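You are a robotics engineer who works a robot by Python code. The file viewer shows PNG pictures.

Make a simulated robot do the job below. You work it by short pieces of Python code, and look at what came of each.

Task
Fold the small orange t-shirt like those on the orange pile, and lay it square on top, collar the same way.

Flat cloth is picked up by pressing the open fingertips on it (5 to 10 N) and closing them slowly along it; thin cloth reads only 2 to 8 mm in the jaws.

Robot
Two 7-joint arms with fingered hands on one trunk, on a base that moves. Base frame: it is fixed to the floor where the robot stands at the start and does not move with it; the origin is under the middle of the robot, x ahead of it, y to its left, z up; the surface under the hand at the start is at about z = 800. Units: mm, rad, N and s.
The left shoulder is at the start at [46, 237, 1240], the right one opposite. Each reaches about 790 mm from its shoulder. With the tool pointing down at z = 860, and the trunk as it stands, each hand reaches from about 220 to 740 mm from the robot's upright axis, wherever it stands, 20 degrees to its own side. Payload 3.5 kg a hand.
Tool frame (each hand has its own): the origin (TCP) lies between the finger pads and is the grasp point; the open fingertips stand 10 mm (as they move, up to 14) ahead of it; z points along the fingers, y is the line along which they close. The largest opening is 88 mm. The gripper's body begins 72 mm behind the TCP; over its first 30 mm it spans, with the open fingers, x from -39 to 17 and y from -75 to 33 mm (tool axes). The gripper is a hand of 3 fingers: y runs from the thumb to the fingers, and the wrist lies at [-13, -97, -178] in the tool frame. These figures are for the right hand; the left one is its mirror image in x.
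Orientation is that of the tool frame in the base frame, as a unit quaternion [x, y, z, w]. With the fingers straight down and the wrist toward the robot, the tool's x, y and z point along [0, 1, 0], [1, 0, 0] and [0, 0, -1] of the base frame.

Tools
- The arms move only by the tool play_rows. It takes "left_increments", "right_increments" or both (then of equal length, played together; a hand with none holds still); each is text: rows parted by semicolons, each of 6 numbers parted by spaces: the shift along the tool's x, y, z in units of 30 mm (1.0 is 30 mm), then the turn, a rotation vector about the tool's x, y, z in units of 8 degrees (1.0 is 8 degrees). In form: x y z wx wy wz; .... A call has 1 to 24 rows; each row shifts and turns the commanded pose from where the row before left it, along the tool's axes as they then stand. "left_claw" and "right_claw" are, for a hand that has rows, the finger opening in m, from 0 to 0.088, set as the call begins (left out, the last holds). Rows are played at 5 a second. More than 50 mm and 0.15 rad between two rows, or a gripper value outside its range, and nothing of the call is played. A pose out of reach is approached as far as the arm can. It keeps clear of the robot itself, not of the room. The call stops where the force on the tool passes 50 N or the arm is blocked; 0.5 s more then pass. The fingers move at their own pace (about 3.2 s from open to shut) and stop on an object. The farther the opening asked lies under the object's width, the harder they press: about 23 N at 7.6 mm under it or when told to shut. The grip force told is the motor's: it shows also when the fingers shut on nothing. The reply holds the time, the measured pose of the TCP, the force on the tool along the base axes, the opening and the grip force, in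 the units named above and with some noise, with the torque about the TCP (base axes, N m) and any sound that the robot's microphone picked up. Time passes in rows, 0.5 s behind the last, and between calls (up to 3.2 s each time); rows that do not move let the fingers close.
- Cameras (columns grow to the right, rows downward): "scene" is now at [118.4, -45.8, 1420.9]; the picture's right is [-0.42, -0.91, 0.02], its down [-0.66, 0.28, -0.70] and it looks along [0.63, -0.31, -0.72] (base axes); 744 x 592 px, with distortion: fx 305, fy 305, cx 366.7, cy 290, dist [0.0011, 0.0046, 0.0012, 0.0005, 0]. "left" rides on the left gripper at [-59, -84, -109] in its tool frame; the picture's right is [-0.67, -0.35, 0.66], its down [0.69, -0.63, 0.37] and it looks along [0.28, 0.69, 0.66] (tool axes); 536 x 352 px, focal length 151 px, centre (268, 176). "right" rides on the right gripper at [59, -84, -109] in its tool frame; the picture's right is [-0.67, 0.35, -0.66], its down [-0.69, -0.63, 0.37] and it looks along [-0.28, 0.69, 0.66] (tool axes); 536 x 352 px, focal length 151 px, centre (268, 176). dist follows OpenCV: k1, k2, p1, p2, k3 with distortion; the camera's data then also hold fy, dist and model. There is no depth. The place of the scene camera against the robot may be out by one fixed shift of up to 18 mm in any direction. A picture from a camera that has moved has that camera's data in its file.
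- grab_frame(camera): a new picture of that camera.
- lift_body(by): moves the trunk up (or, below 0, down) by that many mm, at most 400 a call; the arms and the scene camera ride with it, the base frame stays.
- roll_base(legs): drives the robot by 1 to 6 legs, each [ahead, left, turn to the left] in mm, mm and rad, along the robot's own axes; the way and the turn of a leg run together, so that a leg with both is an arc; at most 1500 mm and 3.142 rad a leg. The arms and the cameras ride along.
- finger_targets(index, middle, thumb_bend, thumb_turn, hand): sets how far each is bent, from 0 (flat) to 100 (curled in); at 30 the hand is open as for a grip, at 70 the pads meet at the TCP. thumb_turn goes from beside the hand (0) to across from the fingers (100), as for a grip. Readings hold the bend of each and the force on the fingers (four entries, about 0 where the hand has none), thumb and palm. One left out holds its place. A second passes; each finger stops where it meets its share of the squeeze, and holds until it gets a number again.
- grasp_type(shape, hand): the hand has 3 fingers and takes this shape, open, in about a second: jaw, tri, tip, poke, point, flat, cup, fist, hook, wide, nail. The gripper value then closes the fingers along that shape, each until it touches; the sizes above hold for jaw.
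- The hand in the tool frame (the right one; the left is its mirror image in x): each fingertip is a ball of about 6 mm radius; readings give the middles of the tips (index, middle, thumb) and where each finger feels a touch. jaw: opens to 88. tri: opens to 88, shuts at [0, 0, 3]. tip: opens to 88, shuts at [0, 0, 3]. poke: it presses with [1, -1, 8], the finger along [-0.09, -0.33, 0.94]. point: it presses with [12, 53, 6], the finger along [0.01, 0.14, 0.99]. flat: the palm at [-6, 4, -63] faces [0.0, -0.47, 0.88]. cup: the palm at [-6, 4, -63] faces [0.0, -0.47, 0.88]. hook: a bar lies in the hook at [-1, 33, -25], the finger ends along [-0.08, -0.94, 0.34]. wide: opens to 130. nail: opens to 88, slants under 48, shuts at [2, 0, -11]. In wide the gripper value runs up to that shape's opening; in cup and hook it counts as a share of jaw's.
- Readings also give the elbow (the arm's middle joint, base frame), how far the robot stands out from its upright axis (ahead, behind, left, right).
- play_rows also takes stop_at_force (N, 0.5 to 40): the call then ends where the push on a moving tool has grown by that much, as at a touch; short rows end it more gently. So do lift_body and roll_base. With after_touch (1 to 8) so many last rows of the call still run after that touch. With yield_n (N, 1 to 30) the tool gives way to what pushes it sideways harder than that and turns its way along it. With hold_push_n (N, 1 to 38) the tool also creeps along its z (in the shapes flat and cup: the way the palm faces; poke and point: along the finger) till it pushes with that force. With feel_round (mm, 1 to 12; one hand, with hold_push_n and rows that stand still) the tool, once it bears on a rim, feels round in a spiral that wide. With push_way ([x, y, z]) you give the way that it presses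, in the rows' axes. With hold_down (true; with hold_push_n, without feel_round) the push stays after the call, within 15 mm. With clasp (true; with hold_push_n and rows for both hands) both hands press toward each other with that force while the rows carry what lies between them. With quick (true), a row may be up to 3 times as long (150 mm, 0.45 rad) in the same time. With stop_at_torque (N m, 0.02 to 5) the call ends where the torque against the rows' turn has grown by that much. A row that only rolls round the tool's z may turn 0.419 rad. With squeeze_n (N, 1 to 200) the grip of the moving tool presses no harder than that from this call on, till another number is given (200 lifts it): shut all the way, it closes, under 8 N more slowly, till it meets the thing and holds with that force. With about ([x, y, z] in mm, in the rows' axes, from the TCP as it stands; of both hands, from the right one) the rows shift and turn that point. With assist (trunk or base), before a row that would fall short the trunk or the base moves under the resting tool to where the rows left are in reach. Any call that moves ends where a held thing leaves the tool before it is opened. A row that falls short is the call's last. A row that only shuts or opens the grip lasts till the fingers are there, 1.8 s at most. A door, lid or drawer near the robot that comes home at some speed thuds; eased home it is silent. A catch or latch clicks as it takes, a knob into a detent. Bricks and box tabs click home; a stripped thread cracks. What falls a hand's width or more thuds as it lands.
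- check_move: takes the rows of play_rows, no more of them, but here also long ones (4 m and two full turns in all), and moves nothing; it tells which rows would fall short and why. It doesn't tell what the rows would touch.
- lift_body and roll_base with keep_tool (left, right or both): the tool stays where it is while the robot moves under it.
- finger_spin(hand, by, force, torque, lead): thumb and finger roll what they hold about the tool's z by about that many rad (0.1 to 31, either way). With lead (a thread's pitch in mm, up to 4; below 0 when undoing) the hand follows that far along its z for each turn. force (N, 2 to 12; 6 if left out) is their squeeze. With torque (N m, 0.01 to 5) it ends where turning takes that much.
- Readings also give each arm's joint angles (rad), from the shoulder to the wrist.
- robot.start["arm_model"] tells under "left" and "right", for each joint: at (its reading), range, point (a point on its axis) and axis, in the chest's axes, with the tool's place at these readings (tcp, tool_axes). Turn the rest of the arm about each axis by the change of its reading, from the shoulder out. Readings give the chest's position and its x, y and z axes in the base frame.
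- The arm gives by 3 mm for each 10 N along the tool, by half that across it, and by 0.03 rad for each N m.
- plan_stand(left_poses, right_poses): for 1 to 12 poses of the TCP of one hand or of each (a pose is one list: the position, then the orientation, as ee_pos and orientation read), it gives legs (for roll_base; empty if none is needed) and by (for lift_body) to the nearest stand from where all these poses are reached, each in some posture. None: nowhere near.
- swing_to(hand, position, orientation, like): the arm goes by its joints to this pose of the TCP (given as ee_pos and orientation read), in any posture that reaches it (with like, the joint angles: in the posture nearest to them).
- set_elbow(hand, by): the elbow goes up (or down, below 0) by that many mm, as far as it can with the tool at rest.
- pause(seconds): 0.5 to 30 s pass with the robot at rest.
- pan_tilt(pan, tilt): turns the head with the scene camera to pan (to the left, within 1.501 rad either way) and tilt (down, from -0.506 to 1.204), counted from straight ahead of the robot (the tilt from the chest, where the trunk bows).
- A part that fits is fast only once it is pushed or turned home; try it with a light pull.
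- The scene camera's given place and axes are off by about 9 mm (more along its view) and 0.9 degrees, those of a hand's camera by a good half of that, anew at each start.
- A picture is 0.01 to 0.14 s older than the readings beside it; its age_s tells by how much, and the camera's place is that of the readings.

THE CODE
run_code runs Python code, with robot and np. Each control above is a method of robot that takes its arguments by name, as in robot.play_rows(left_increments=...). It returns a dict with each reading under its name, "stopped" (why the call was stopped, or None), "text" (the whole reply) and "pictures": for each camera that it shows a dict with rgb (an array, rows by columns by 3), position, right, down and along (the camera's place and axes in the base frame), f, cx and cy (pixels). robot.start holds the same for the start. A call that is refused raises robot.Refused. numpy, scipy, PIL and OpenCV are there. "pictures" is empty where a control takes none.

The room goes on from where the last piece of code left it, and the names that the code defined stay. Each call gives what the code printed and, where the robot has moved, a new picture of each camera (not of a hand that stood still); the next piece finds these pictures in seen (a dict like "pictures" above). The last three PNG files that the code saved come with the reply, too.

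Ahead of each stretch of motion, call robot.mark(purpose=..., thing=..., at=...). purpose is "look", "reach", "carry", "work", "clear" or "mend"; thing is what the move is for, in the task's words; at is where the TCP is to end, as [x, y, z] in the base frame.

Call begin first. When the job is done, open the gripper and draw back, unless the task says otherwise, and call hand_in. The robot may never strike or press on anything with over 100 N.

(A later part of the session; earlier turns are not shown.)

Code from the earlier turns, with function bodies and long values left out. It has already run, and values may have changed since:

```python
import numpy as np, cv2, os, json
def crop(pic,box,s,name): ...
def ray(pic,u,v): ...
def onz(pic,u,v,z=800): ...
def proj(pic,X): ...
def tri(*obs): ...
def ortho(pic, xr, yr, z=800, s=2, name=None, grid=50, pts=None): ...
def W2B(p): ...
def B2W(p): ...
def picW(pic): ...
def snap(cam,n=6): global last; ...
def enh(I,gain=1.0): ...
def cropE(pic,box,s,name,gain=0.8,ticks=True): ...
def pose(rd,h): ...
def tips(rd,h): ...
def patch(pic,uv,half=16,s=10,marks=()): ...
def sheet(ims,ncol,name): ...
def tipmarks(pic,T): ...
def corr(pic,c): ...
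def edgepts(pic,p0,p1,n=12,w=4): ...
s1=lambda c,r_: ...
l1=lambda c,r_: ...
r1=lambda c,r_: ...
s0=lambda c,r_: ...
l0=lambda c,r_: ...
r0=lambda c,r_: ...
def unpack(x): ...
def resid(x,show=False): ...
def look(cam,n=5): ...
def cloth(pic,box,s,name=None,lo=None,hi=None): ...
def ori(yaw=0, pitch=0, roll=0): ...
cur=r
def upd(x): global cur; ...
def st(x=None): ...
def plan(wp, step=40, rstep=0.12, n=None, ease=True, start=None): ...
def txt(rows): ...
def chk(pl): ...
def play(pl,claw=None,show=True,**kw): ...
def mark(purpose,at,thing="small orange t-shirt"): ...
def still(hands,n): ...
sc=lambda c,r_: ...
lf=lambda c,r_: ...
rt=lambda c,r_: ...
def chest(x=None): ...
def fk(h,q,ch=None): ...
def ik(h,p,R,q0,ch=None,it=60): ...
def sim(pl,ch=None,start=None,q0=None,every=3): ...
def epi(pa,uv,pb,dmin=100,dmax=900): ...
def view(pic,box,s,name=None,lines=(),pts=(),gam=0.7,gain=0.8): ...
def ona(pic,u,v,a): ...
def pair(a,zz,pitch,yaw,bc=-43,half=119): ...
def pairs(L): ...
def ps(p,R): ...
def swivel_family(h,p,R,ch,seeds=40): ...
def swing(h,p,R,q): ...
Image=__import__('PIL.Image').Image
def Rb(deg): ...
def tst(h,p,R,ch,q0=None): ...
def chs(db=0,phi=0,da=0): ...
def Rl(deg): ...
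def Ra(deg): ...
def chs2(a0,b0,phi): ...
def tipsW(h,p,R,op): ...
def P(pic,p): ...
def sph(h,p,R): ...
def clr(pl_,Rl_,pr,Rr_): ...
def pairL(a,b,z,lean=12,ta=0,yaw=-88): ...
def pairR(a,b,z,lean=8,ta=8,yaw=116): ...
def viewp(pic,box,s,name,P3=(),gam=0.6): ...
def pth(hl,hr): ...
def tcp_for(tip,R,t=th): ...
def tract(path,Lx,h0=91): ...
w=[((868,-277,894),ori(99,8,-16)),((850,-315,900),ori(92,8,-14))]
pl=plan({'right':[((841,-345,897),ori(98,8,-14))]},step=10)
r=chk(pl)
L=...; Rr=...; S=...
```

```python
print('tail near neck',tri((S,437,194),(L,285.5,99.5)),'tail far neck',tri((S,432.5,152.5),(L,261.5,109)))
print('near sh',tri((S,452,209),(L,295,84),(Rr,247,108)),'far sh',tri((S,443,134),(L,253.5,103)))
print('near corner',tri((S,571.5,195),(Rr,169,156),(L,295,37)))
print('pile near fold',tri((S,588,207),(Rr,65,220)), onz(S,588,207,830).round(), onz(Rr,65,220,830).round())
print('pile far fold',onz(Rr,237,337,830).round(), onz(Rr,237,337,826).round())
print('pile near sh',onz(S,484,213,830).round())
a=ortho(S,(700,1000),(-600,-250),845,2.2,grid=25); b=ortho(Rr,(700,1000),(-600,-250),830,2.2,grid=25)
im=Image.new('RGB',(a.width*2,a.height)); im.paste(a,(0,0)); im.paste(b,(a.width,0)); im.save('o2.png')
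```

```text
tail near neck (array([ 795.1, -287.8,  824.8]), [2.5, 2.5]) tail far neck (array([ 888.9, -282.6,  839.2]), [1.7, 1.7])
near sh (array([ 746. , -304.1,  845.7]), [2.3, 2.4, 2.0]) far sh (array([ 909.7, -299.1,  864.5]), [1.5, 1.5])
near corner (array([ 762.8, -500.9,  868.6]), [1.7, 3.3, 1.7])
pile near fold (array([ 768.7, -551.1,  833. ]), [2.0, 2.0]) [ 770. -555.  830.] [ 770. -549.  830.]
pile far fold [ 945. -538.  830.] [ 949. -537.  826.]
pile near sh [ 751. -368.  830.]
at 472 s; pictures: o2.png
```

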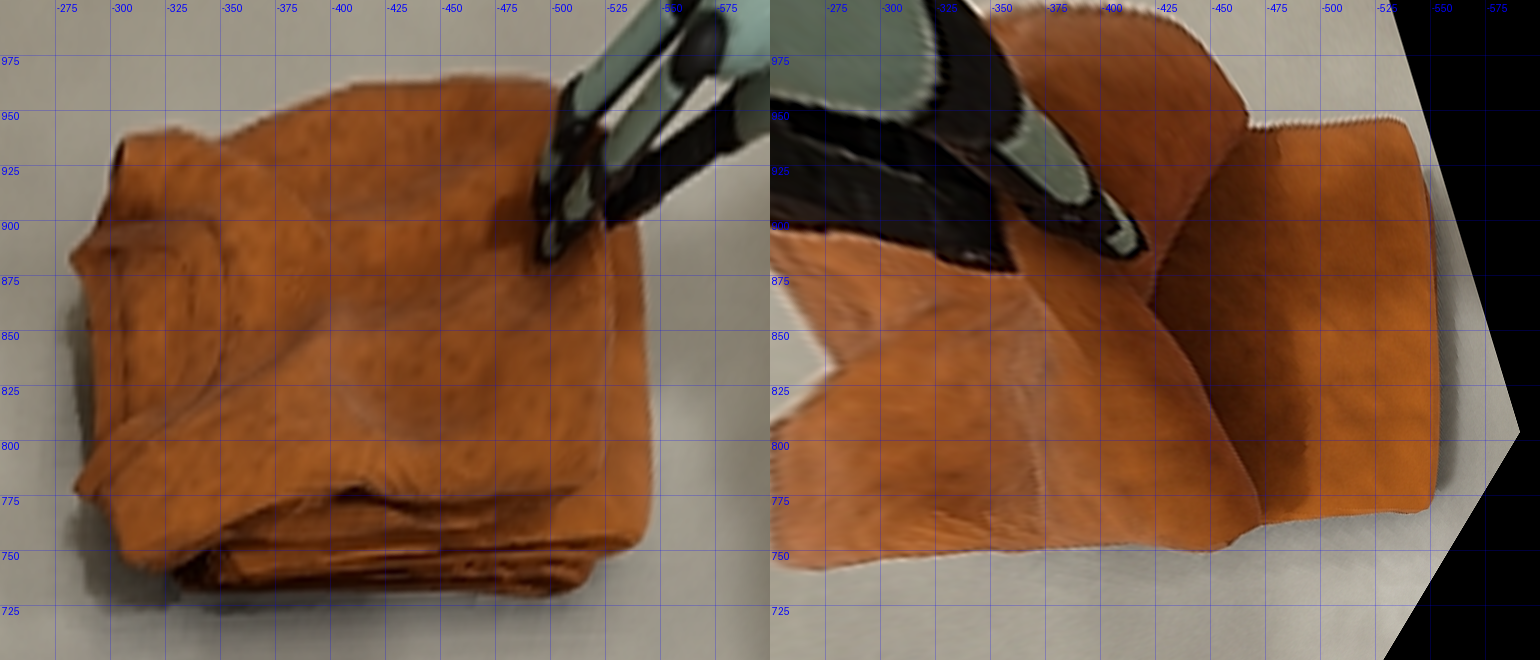

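```python
pl=plan({'right':[((843,-477,872),ori(98,8,-15)),((845,-483,846),ori(98,8,-16))]},step=9)
r=chk(pl); sim(pl,every=2)
```

```text
7 rows: every row is in reach
right fingertips at the last pose, as now bent (base frame): [[743.0, -619.0, 841.0], [757.0, -621.0, 844.0], [747.0, -633.0, 842.0]]
right 0 [ 841. -471.  893.] q [ 1.15  0.95 -0.64  0.94  2.49 -1.72 -1.14] margin 0.37 elb [ 540. -605. 1043.] wr [ 827. -593. 1054.] 
right 2 [ 843. -476.  876.] q [ 1.12  0.93 -0.63  0.9   2.48 -1.71 -1.2 ] margin 0.38 elb [ 539. -602. 1035.] wr [ 826. -599. 1036.] 
right 4 [ 844. -480.  859.] q [ 1.1   0.91 -0.62  0.86  2.46 -1.69 -1.26] margin 0.40 elb [ 538. -599. 1027.] wr [ 826. -604. 1018.] 
right 6 [ 845. -483.  846.] q [ 1.09  0.9  -0.61  0.83  2.45 -1.68 -1.3 ] margin 0.41 elb [ 539. -596. 1022.] wr [ 825. -607. 1005.]
at 476 s; pictures: scene
```

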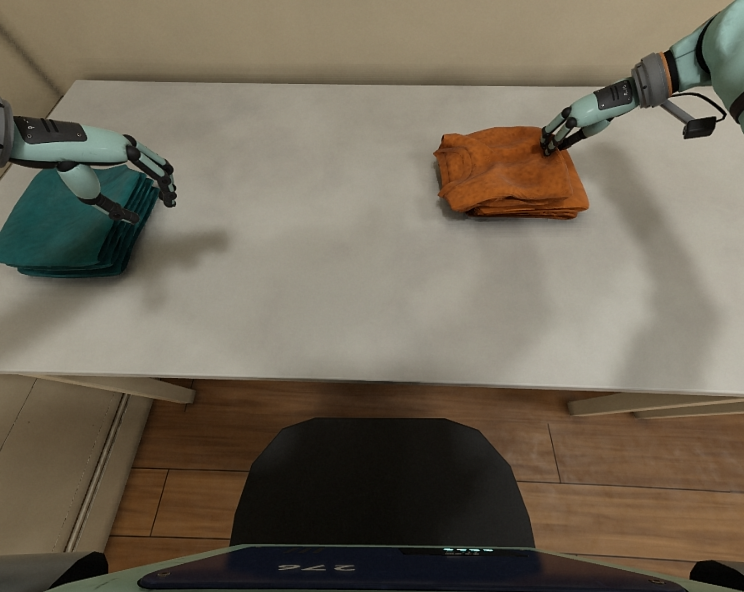

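```python
w=[((844,-498,890),ori(98,8,-15)),((846,-515,872),ori(98,8,-16)),((846,-522,850),ori(98,8,-16))]
pl=plan({'right':w},step=9)
r=chk(pl); sim(pl,every=3)
if 'every row is in reach' in r['text']:
    mark('carry',w[-1][0])
    play(pl)
    Rr=look('right',3); S=look('scene',5); L=look('left',3)
    view(Rr,(100,60,400,340),3.5,'h1.png')
    view(S,(400,100,650,235),5.5,'s1.png')
    view(L,(220,10,330,130),7,'l1.png')
```

```text
10 rows: every row is in reach
right fingertips at the last pose, as now bent (base frame): [[737.0, -658.0, 845.0], [751.0, -659.0, 848.0], [741.0, -672.0, 846.0]]
right 0 [ 841. -474.  897.] q [ 1.15  0.96 -0.64  0.93  2.5  -1.74 -1.14] margin 0.36 elb [ 540. -605. 1045.] wr [ 827. -597. 1058.] 
right 3 [ 844. -498.  890.] q [ 1.15  0.96 -0.62  0.84  2.53 -1.78 -1.21] margin 0.34 elb [ 540. -605. 1045.] wr [ 827. -622. 1050.] 
right 6 [ 846. -516.  871.] q [ 1.14  0.93 -0.61  0.74  2.52 -1.8  -1.3 ] margin 0.34 elb [ 542. -601. 1039.] wr [ 826. -640. 1030.] 
right 9 [ 846. -522.  850.] q [ 1.14  0.9  -0.6   0.66  2.51 -1.8  -1.37] margin 0.35 elb [ 545. -594. 1033.] wr [ 826. -646. 1009.] 
t 481.8 stopped None
  left [618.9  91.6 984.5] y [ 0.67 -0.74  0.  ] z [-0. -0. -1.] F [ 0.1 -1.2  0.6] open 28.6 grip 0.1 ff [0.1, 0.1, 0.0, 0.0, 0.0, 0.0] q [1.12, 1.87, -0.89, 2.27, 2.17, -0.9, 0.06] elb [ 328.  334. 1202.]
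  right [ 845.7 -519.9  855.4] y [-0.14  0.98  0.14] z [ 0.26  0.18 -0.95] F [ 3.5  2.5 11.9] open 0.0 grip 16.1 ff [0.1, 0.0, 0.0, 0.0, 0.0, 0.0] q [1.13, 0.91, -0.58, 0.69, 2.51, -1.8, -1.35] elb [ 541. -598. 1033.]
   ["right joints allow a turn about the tool's z of: [1.222, -0.175]"]
at 483 s; pictures: scene, right, h1.png, s1.png, l1.png
```

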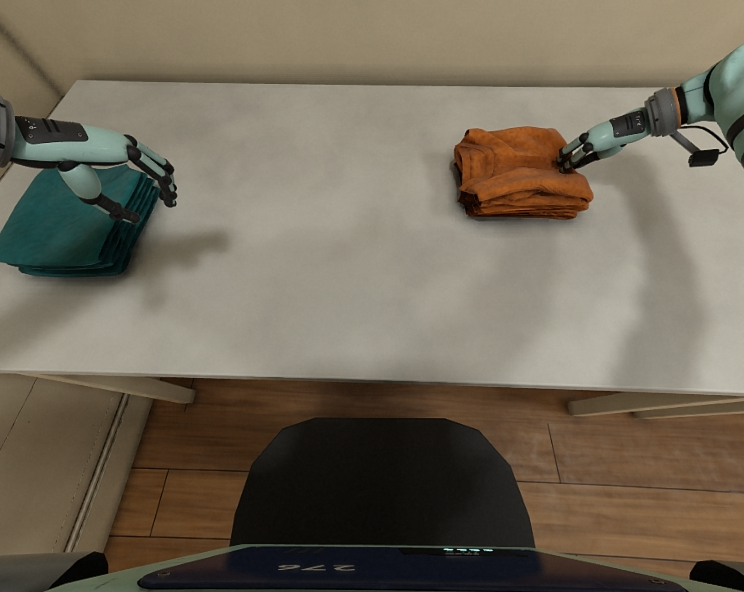

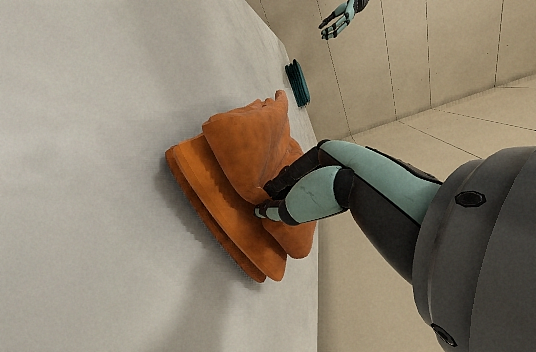

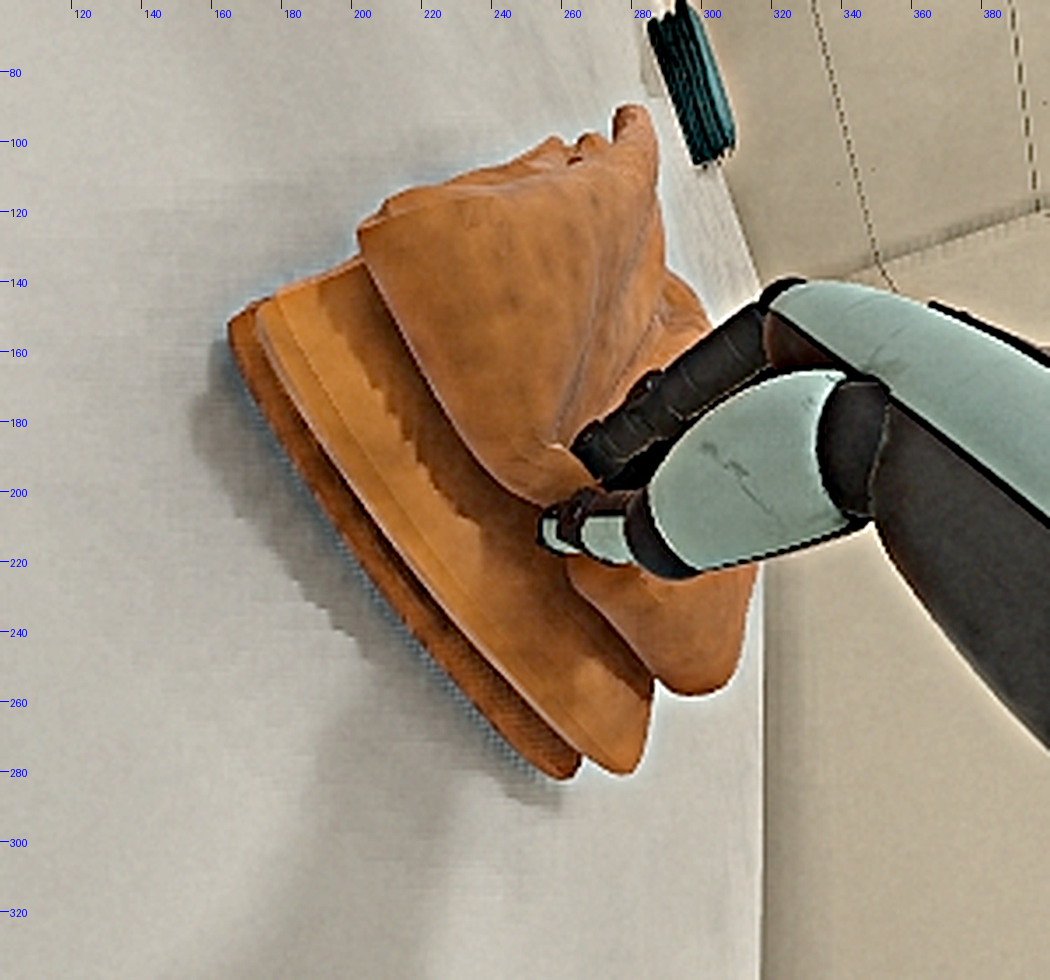

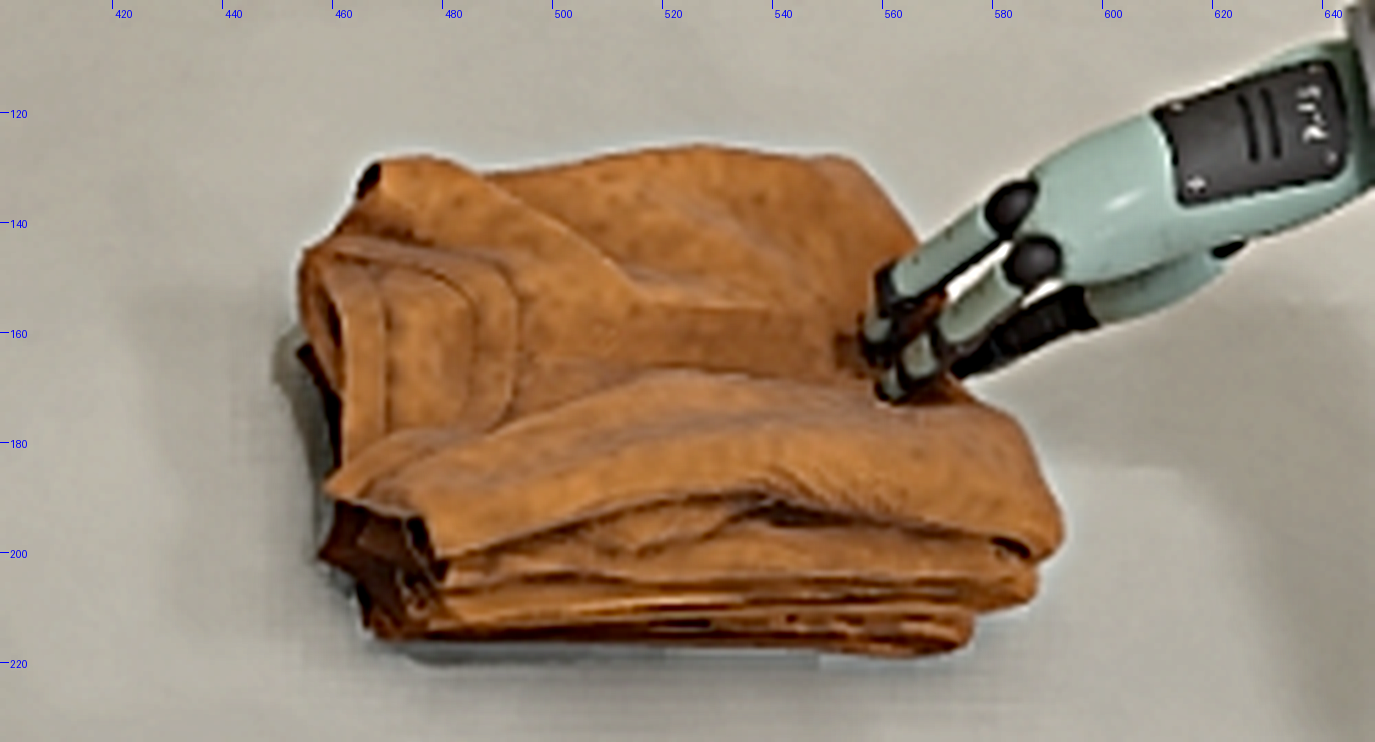

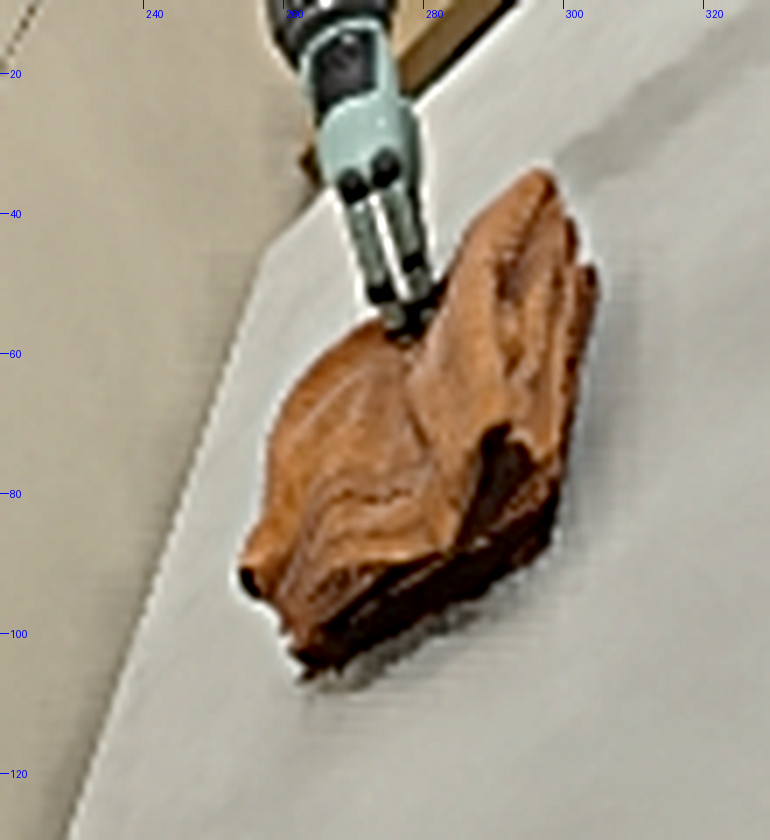

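```python
print('near neck',tri((S,459,188),(L,283.5,88)),'far neck',tri((S,454,147),(L,259,97)))
print('near sh',tri((S,476,194),(L,290,70),(Rr,279,90)),'far sh',tri((S,467,131),(L,254.5,91.5)))
print('near corner',tri((S,592,196),(Rr,202,127),(L,297,34)))
print('far corner',tri((S,557,130),(Rr,303,256)))
print('pile top near fold',tri((S,588,207),(Rr,173,148)),'lower',tri((S,576,215),(Rr,165,152)))
print('pile top far fold',onz(Rr,279,280,830).round(),'lower',onz(Rr,261,281,812).round())
```

```text
near neck (array([ 798.1, -324.7,  839.5]), [1.4, 1.4]) far neck (array([ 887.4, -318.9,  859. ]), [2.2, 2.2])
near sh (array([ 754.9, -341.3,  868. ]), [3.2, 0.8, 2.8]) far sh (array([ 905.4, -340.6,  875.7]), [1.0, 1.0])
near corner (array([ 767.1, -543.3,  857.9]), [1.6, 0.9, 0.9])
far corner (array([ 927.6, -518. ,  863.8]), [1.1, 1.1])
pile top near fold (array([ 768. , -551.9,  833.5]), [1.4, 1.4]) lower (array([ 766.9, -543.3,  812.4]), [1.2, 1.2])
pile top far fold [ 943. -536.  830.] lower [ 935. -543.  812.]
at 483 s; pictures: none, as the robot has not moved
```

```python
play(plan({'right':[((846,-524,868),None)]},n=3),show=False)
mark('clear',(835,-545,925))
p,R=pose(cur,'right'); print(p.round(1))
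pl=plan({'right':[(p+np.array([1,-9,3]),None)]},n=7,ease=False)
play(pl,claw={'right':32},show=False)
p,R=pose(cur,'right'); print(p.round(1))
pl=plan({'right':[(p+np.array([-2,-2,25]),None),((832,-535,925),ori(92,4,-14))]},step=13)
r=chk(pl)
if 'every row is in reach' in r['text']:
    play(pl)
    Rr=look('right',3); S=look('scene',5); L=look('left',3)
    view(Rr,(100,60,400,340),3.5,'h1.png')
    view(S,(400,100,650,235),5.5,'s1.png')
    view(L,(220,10,330,130),7,'l1.png')
```

```text
[ 846.7 -526.3  862.9]
[ 847.5 -534.9  865.8]
6 rows: every row is in reach
right fingertips at the last pose, as now bent (base frame): [[723.0, -651.0, 922.0], [737.0, -653.0, 926.0], [721.0, -696.0, 921.0]]
t 487.1 stopped None
  left [620.1  90.2 984.6] y [ 0.67 -0.74  0.  ] z [-0. -0. -1.] F [-0.1 -1.  -0.3] open 28.6 grip 0.0 ff [0.0, 0.0, 0.0, 0.0, 0.0, 0.1] q [1.12, 1.87, -0.89, 2.27, 2.17, -0.9, 0.06] elb [ 328.  334. 1203.]
  right [ 831.5 -534.6  925. ] y [-0.03  1.    0.06] z [ 0.23  0.07 -0.97] F [2.1 0.3 2. ] open 32.6 grip 0.0 ff [0.1, 0.0, 0.0, 0.0, 0.0, 0.1] q [1.12, 1.09, -0.58, 1.0, 2.48, -1.77, -1.04] elb [ 517. -637. 1063.]
   ["right joints allow a turn about the tool's z of: [2.967, -2.967]"]
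at 487 s; pictures: scene, right, h1.png, s1.png, l1.png
```

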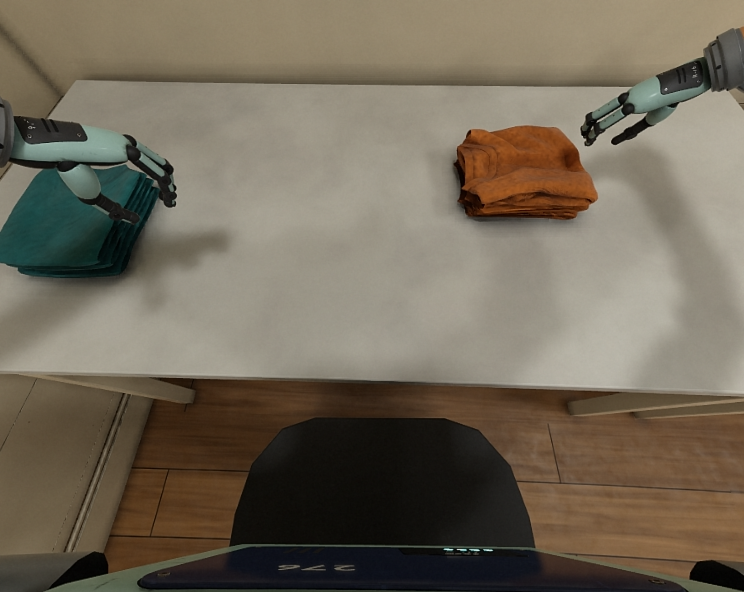

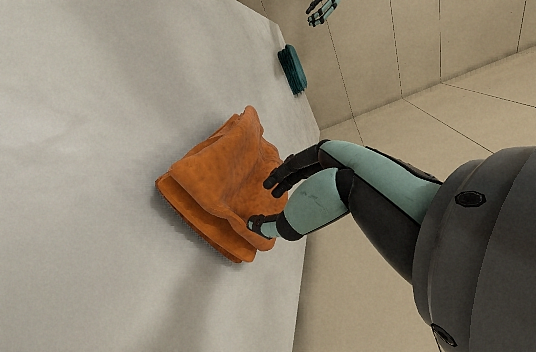

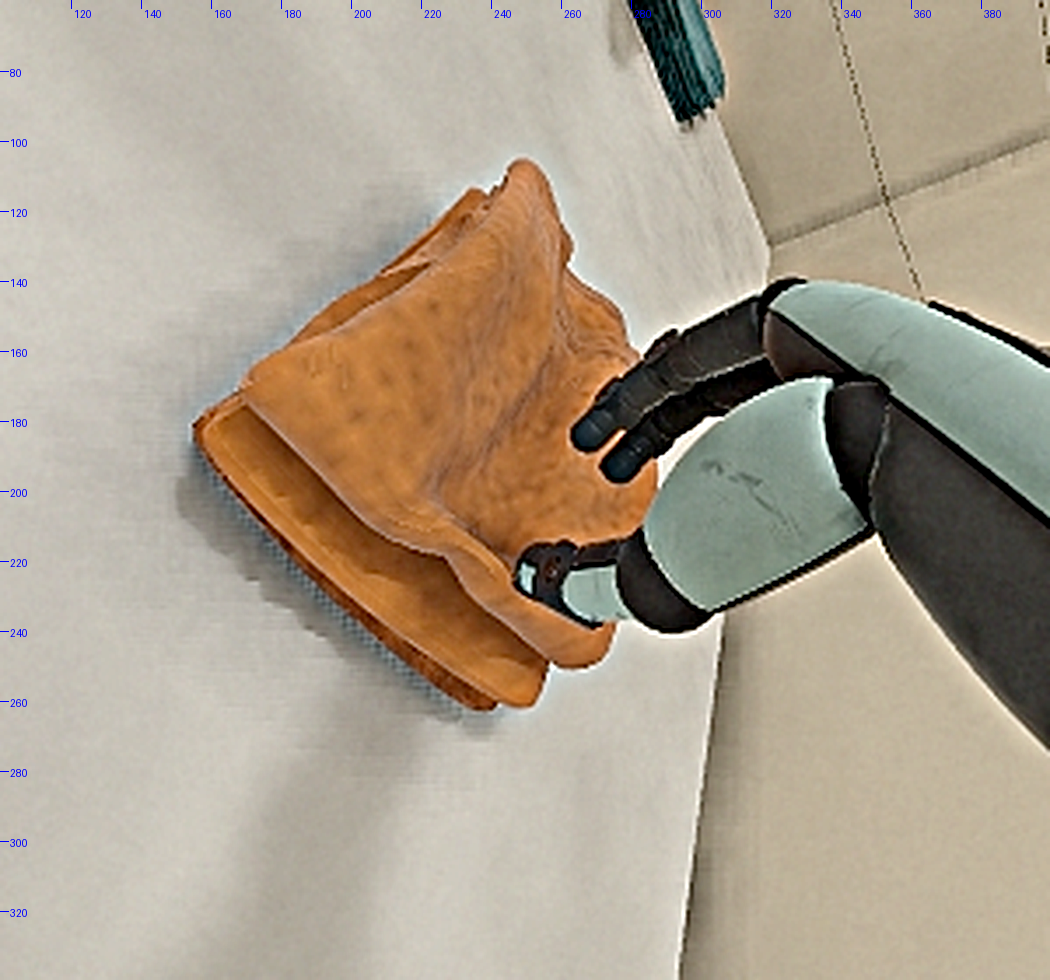

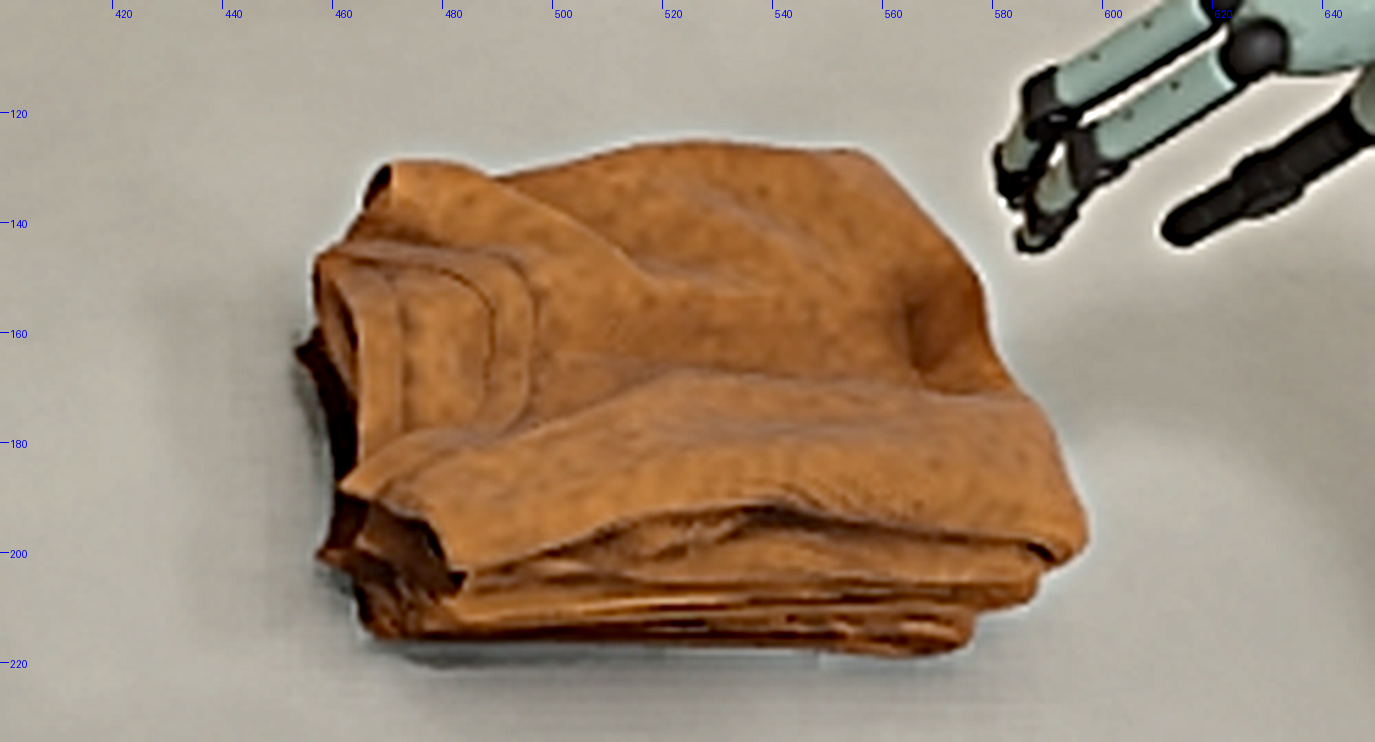

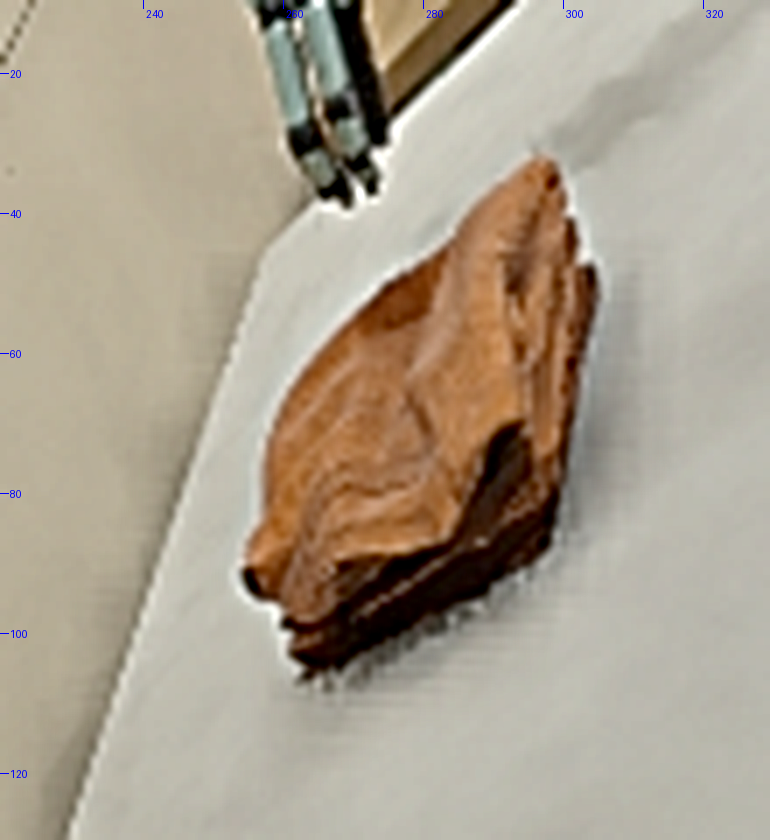

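```python
S=look('scene',14); Rr=look('right',8); L=look('left',10)
pts={'near neck':tri((S,461.5,188),(L,283.5,87.5)),'far neck':tri((S,457,147),(L,260,97)),
'near sh':tri((S,478,195),(L,292.5,70),(Rr,249,106)),'far sh':tri((S,469,131),(L,255,92)),
'near fold':tri((S,596.5,197),(Rr,169,171),(L,297.5,32)),'far fold':tri((S,560,129),(Rr,267,249)),
'near ridge':tri((S,540,190),(Rr,206,148)),}
for k,v in pts.items(): print(k,v)
pile=np.array([(768,-551),(857,-552),(943,-537),(935,-350),(886,-323),(840,-335),(789,-326),(754,-355),(768,-551)],float)
def loop(pic,z): return [tuple(proj(pic,np.array([p[0],p[1],z]))) for p in pile]
view(S,(435,105,615,230),8,'s1.png',lines=[loop(S,858)],gam=0.6)
view(Rr,(140,90,310,275),6,'h1.png',lines=[loop(Rr,858)],gam=0.6)
view(L,(240,20,320,120),10,'l1.png',lines=[loop(L,858)],gam=0.55)
```

```text
near neck (array([ 800.5, -330.6,  837.6]), [1.1, 1.1])
far neck (array([ 891.8, -327. ,  853.6]), [0.9, 0.9])
near sh (array([ 754.8, -347.3,  862.3]), [5.8, 3.6, 2.3])
far sh (array([ 910.9, -347. ,  870.5]), [1.6, 1.6])
near fold (array([ 764. , -547. ,  860.4]), [1.1, 0.5, 1.0])
far fold (array([ 929. , -523.9,  864.6]), [0.8, 0.8])
near ridge (array([ 778.6, -469.5,  844.6]), [12.4, 12.4])
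at 487 s; pictures: s1.png, h1.png, l1.png
```

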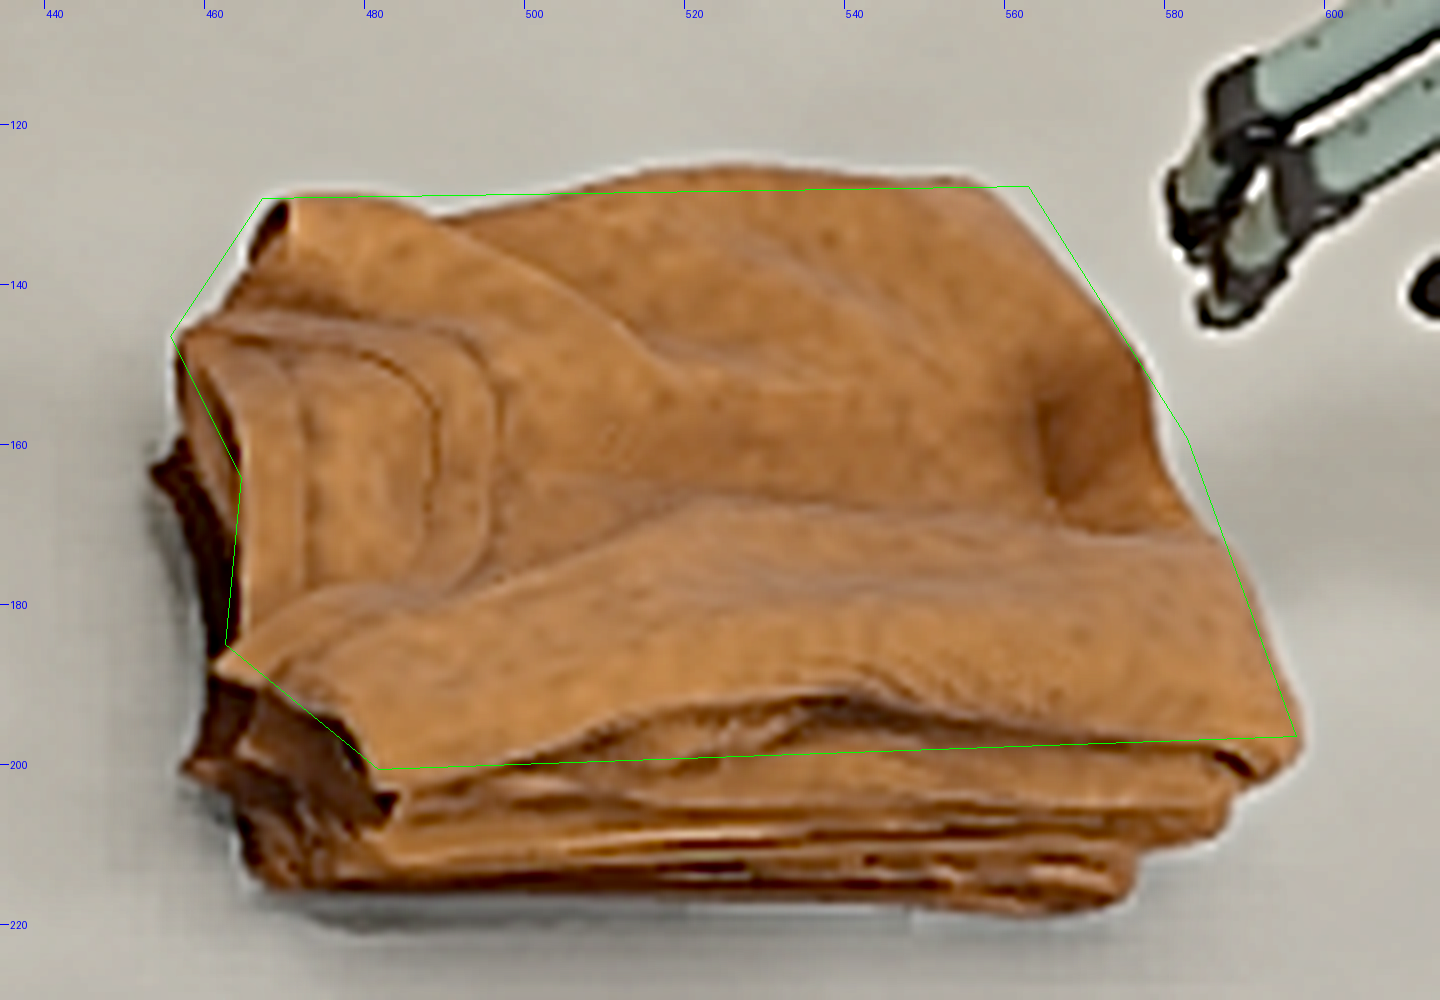

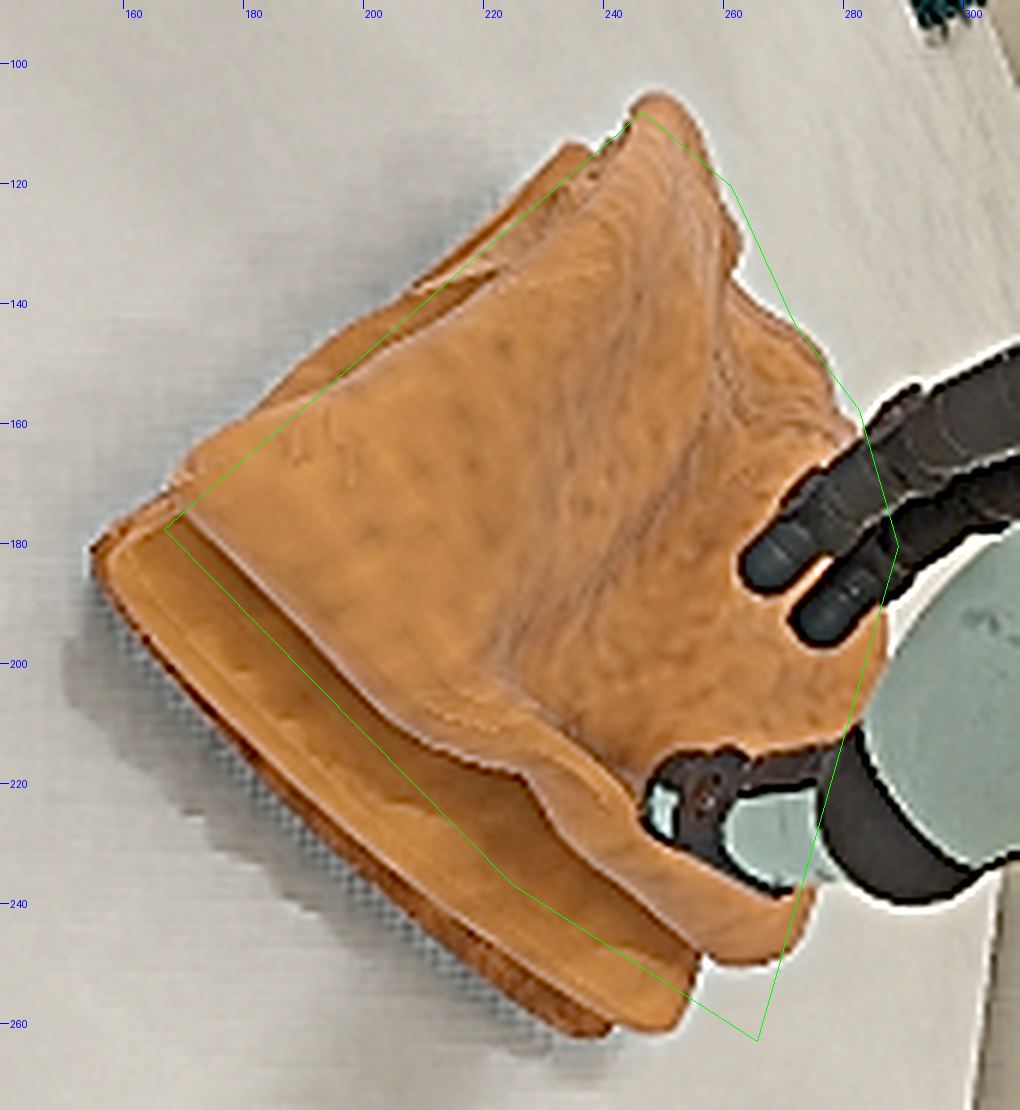

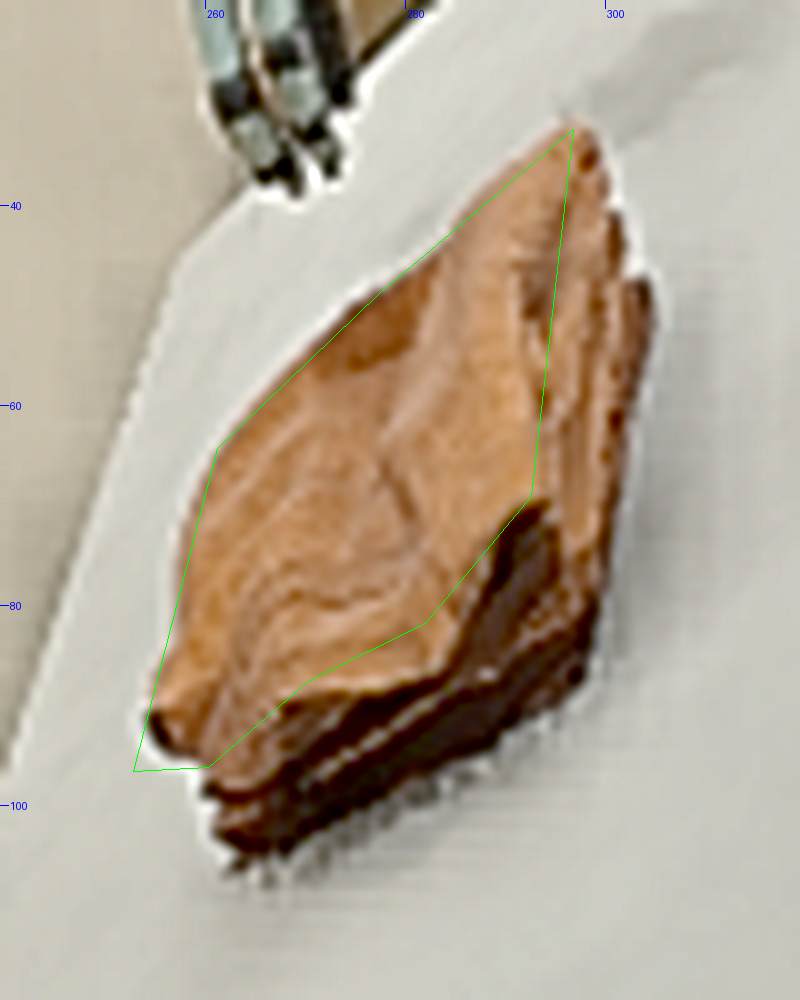

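```python
from scipy import ndimage as ndi
def mask(pic):
    x=pic['rgb'].astype(float); m=(x[...,0]-x[...,2])/(x.sum(-1)+30)>0.22
    return m
def samp(pic,W,m):
    uv=proj(pic,W); return ndi.map_coordinates(m.astype(float),[uv[...,1],uv[...,0]],order=1,cval=1)>0.5
A,B,Z=np.meshgrid(np.arange(730,970,4.),np.arange(-570,-300,4.),np.arange(830,920,2.),indexing='ij'); Wv=np.stack([A,B,Z],-1)
mS=mask(S); mL=mask(L); mR=mask(Rr)|(Rr['rgb'].astype(int).sum(-1)<150)
mR[150:245,262:]=True
occ=samp(S,Wv,mS)&samp(L,Wv,mL)&samp(Rr,Wv,mR)
top=np.where(occ,Z,0).max(-1)
np.set_printoptions(linewidth=200)
print('upper bound on top z (visual hull); rows a, cols b'); print(np.arange(-570,-300,4.)[::5])
for i in range(top.shape[0]-1,-1,-4): print(int(A[i,0,0]),top[i,::5].astype(int))
# stereo check of a few features
print('dent',tri((S,566,162),(Rr,238,213)))
print('near top edge mid',[tri((S,u,v),(Rr,uu,vv)) for (u,v,uu,vv) in [(540,190,198,152),(540,190,203,150),(540,190,192,155)]])
```

```text
upper bound on top z (visual hull); rows a, cols b
[-570. -550. -530. -510. -490. -470. -450. -430. -410. -390. -370. -350. -330. -310.]
966 [  0   0   0   0 844 838 838 834 830   0   0   0   0   0]
950 [  0   0   0 852 854 854 848 848 842 840   0   0   0   0]
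934 [  0   0 840 862 862 862 862 856 856 854 850   0   0   0]
918 [  0 834 862 868 872 872 872 872 866 866 864   0   0   0]
902 [  0 852 862 868 876 878 882 882 882 876 876 874   0   0]
886 [  0 854 864 870 876 882 886 890 890 892 886 884 862   0]
870 [  0 852 866 872 878 884 890 894 898 898 900 896 886   0]
854 [  0 852 866 872 878 888 892 898 904 908 902 874 856   0]
838 [  0 854 864 874 880 886 892 898 906 888 876 864 850   0]
822 [  0 854 862 870 878 888 894 900 896 882 868 854   0   0]
806 [  0 858 862 868 878 884 894 900 888 876 866 858 850   0]
790 [  0 860 866 872 876 884 892 900 894 884 874 864 852   0]
774 [  0 858 866 874 880 886 892 898 896 886 876 868 856   0]
758 [  0   0   0   0 880 888 894 900 896 886 876 866 856   0]
742 [0 0 0 0 0 0 0 0 0 0 0 0 0 0]
dent (array([ 852.2, -519.8,  859. ]), [2.6, 2.6])
near top edge mid [(array([ 780.5, -475.4,  837.9]), [16.6, 16.6]), (array([ 779.9, -472. ,  841.6]), [13.9, 13.9]), (array([ 781.9, -479.9,  833.2]), [19.6, 19.6])]
at 487 s; pictures: none, as the robot has not moved
```

```python
pl=plan({'right':[((790,-545,965),ori(78,2,-8)),((660,-560,1000),ori(48))]},step=26)
pl['left']=np.zeros_like(pl['right'])
r=chk(pl)
if 'every row is in reach' in r['text']:
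    mark('clear',(660,-560,1000))
    play(pl,claw={'right':70,'left':70})
    S2=look('scene',12); R2=look('right',8)
    view(S2,(435,105,615,230),7,'s1.png',lines=[loop(S2,858)],gam=0.6)
    c=proj(R2,np.array([848,-437,850.])); print(c)
    view(R2,(int(c[0])-90,max(0,int(c[1])-90),int(c[0])+90,max(0,int(c[1])-90)+180),5.5,'h1.png',lines=[loop(R2,858)],gam=0.6)
    ortho(S2,(560,1000),(-620,480),845,1.3,'o1.png')
    d=np.abs(S2['rgb'][120:225,445:600].astype(float)-S['rgb'][120:225,445:600]); print('change on the pile since release',d[:, :125].mean().round(2))
```

```text
9 rows: every row is in reach
left fingertips at the last pose, as now bent (base frame): [[633.0, -40.0, 981.0], [644.0, -32.0, 981.0], [615.0, -2.0, 982.0]]
right fingertips at the last pose, as now bent (base frame): [[565.0, -651.0, 996.0], [574.0, -662.0, 996.0], [533.0, -682.0, 997.0]]
t 489.8 stopped None
  left [620.   90.7 984.3] y [ 0.67 -0.74  0.  ] z [-0. -0. -1.] F [ 0.8 -0.2  0.6] open 70.0 grip 0.1 ff [0.1, 0.0, 0.0, 0.0, 0.0, 0.0] q [1.12, 1.87, -0.89, 2.26, 2.17, -0.9, 0.05] elb [ 328.  334. 1202.]
  right [ 660.3 -560.2  999.9] y [0.67 0.74 0.01] z [ 0.01  0.01 -1.  ] F [ 0.8 -0.2  0.2] open 69.4 grip 0.0 ff [0.0, 0.0, 0.0, 0.0, 0.0, 0.0] q [0.56, 2.07, -0.51, 1.94, 2.7, -0.9, -0.55] elb [ 327. -697. 1243.]
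   ["left joints allow a turn about the tool's z of: [1.047, -1.571]", "right joints allow a turn about the tool's z of: [0.698, -0.698]"]
[271.86397793 169.32418096]
change on the pile since release 6.81
at 490 s; pictures: scene, right, left, s1.png, h1.png, o1.png
```

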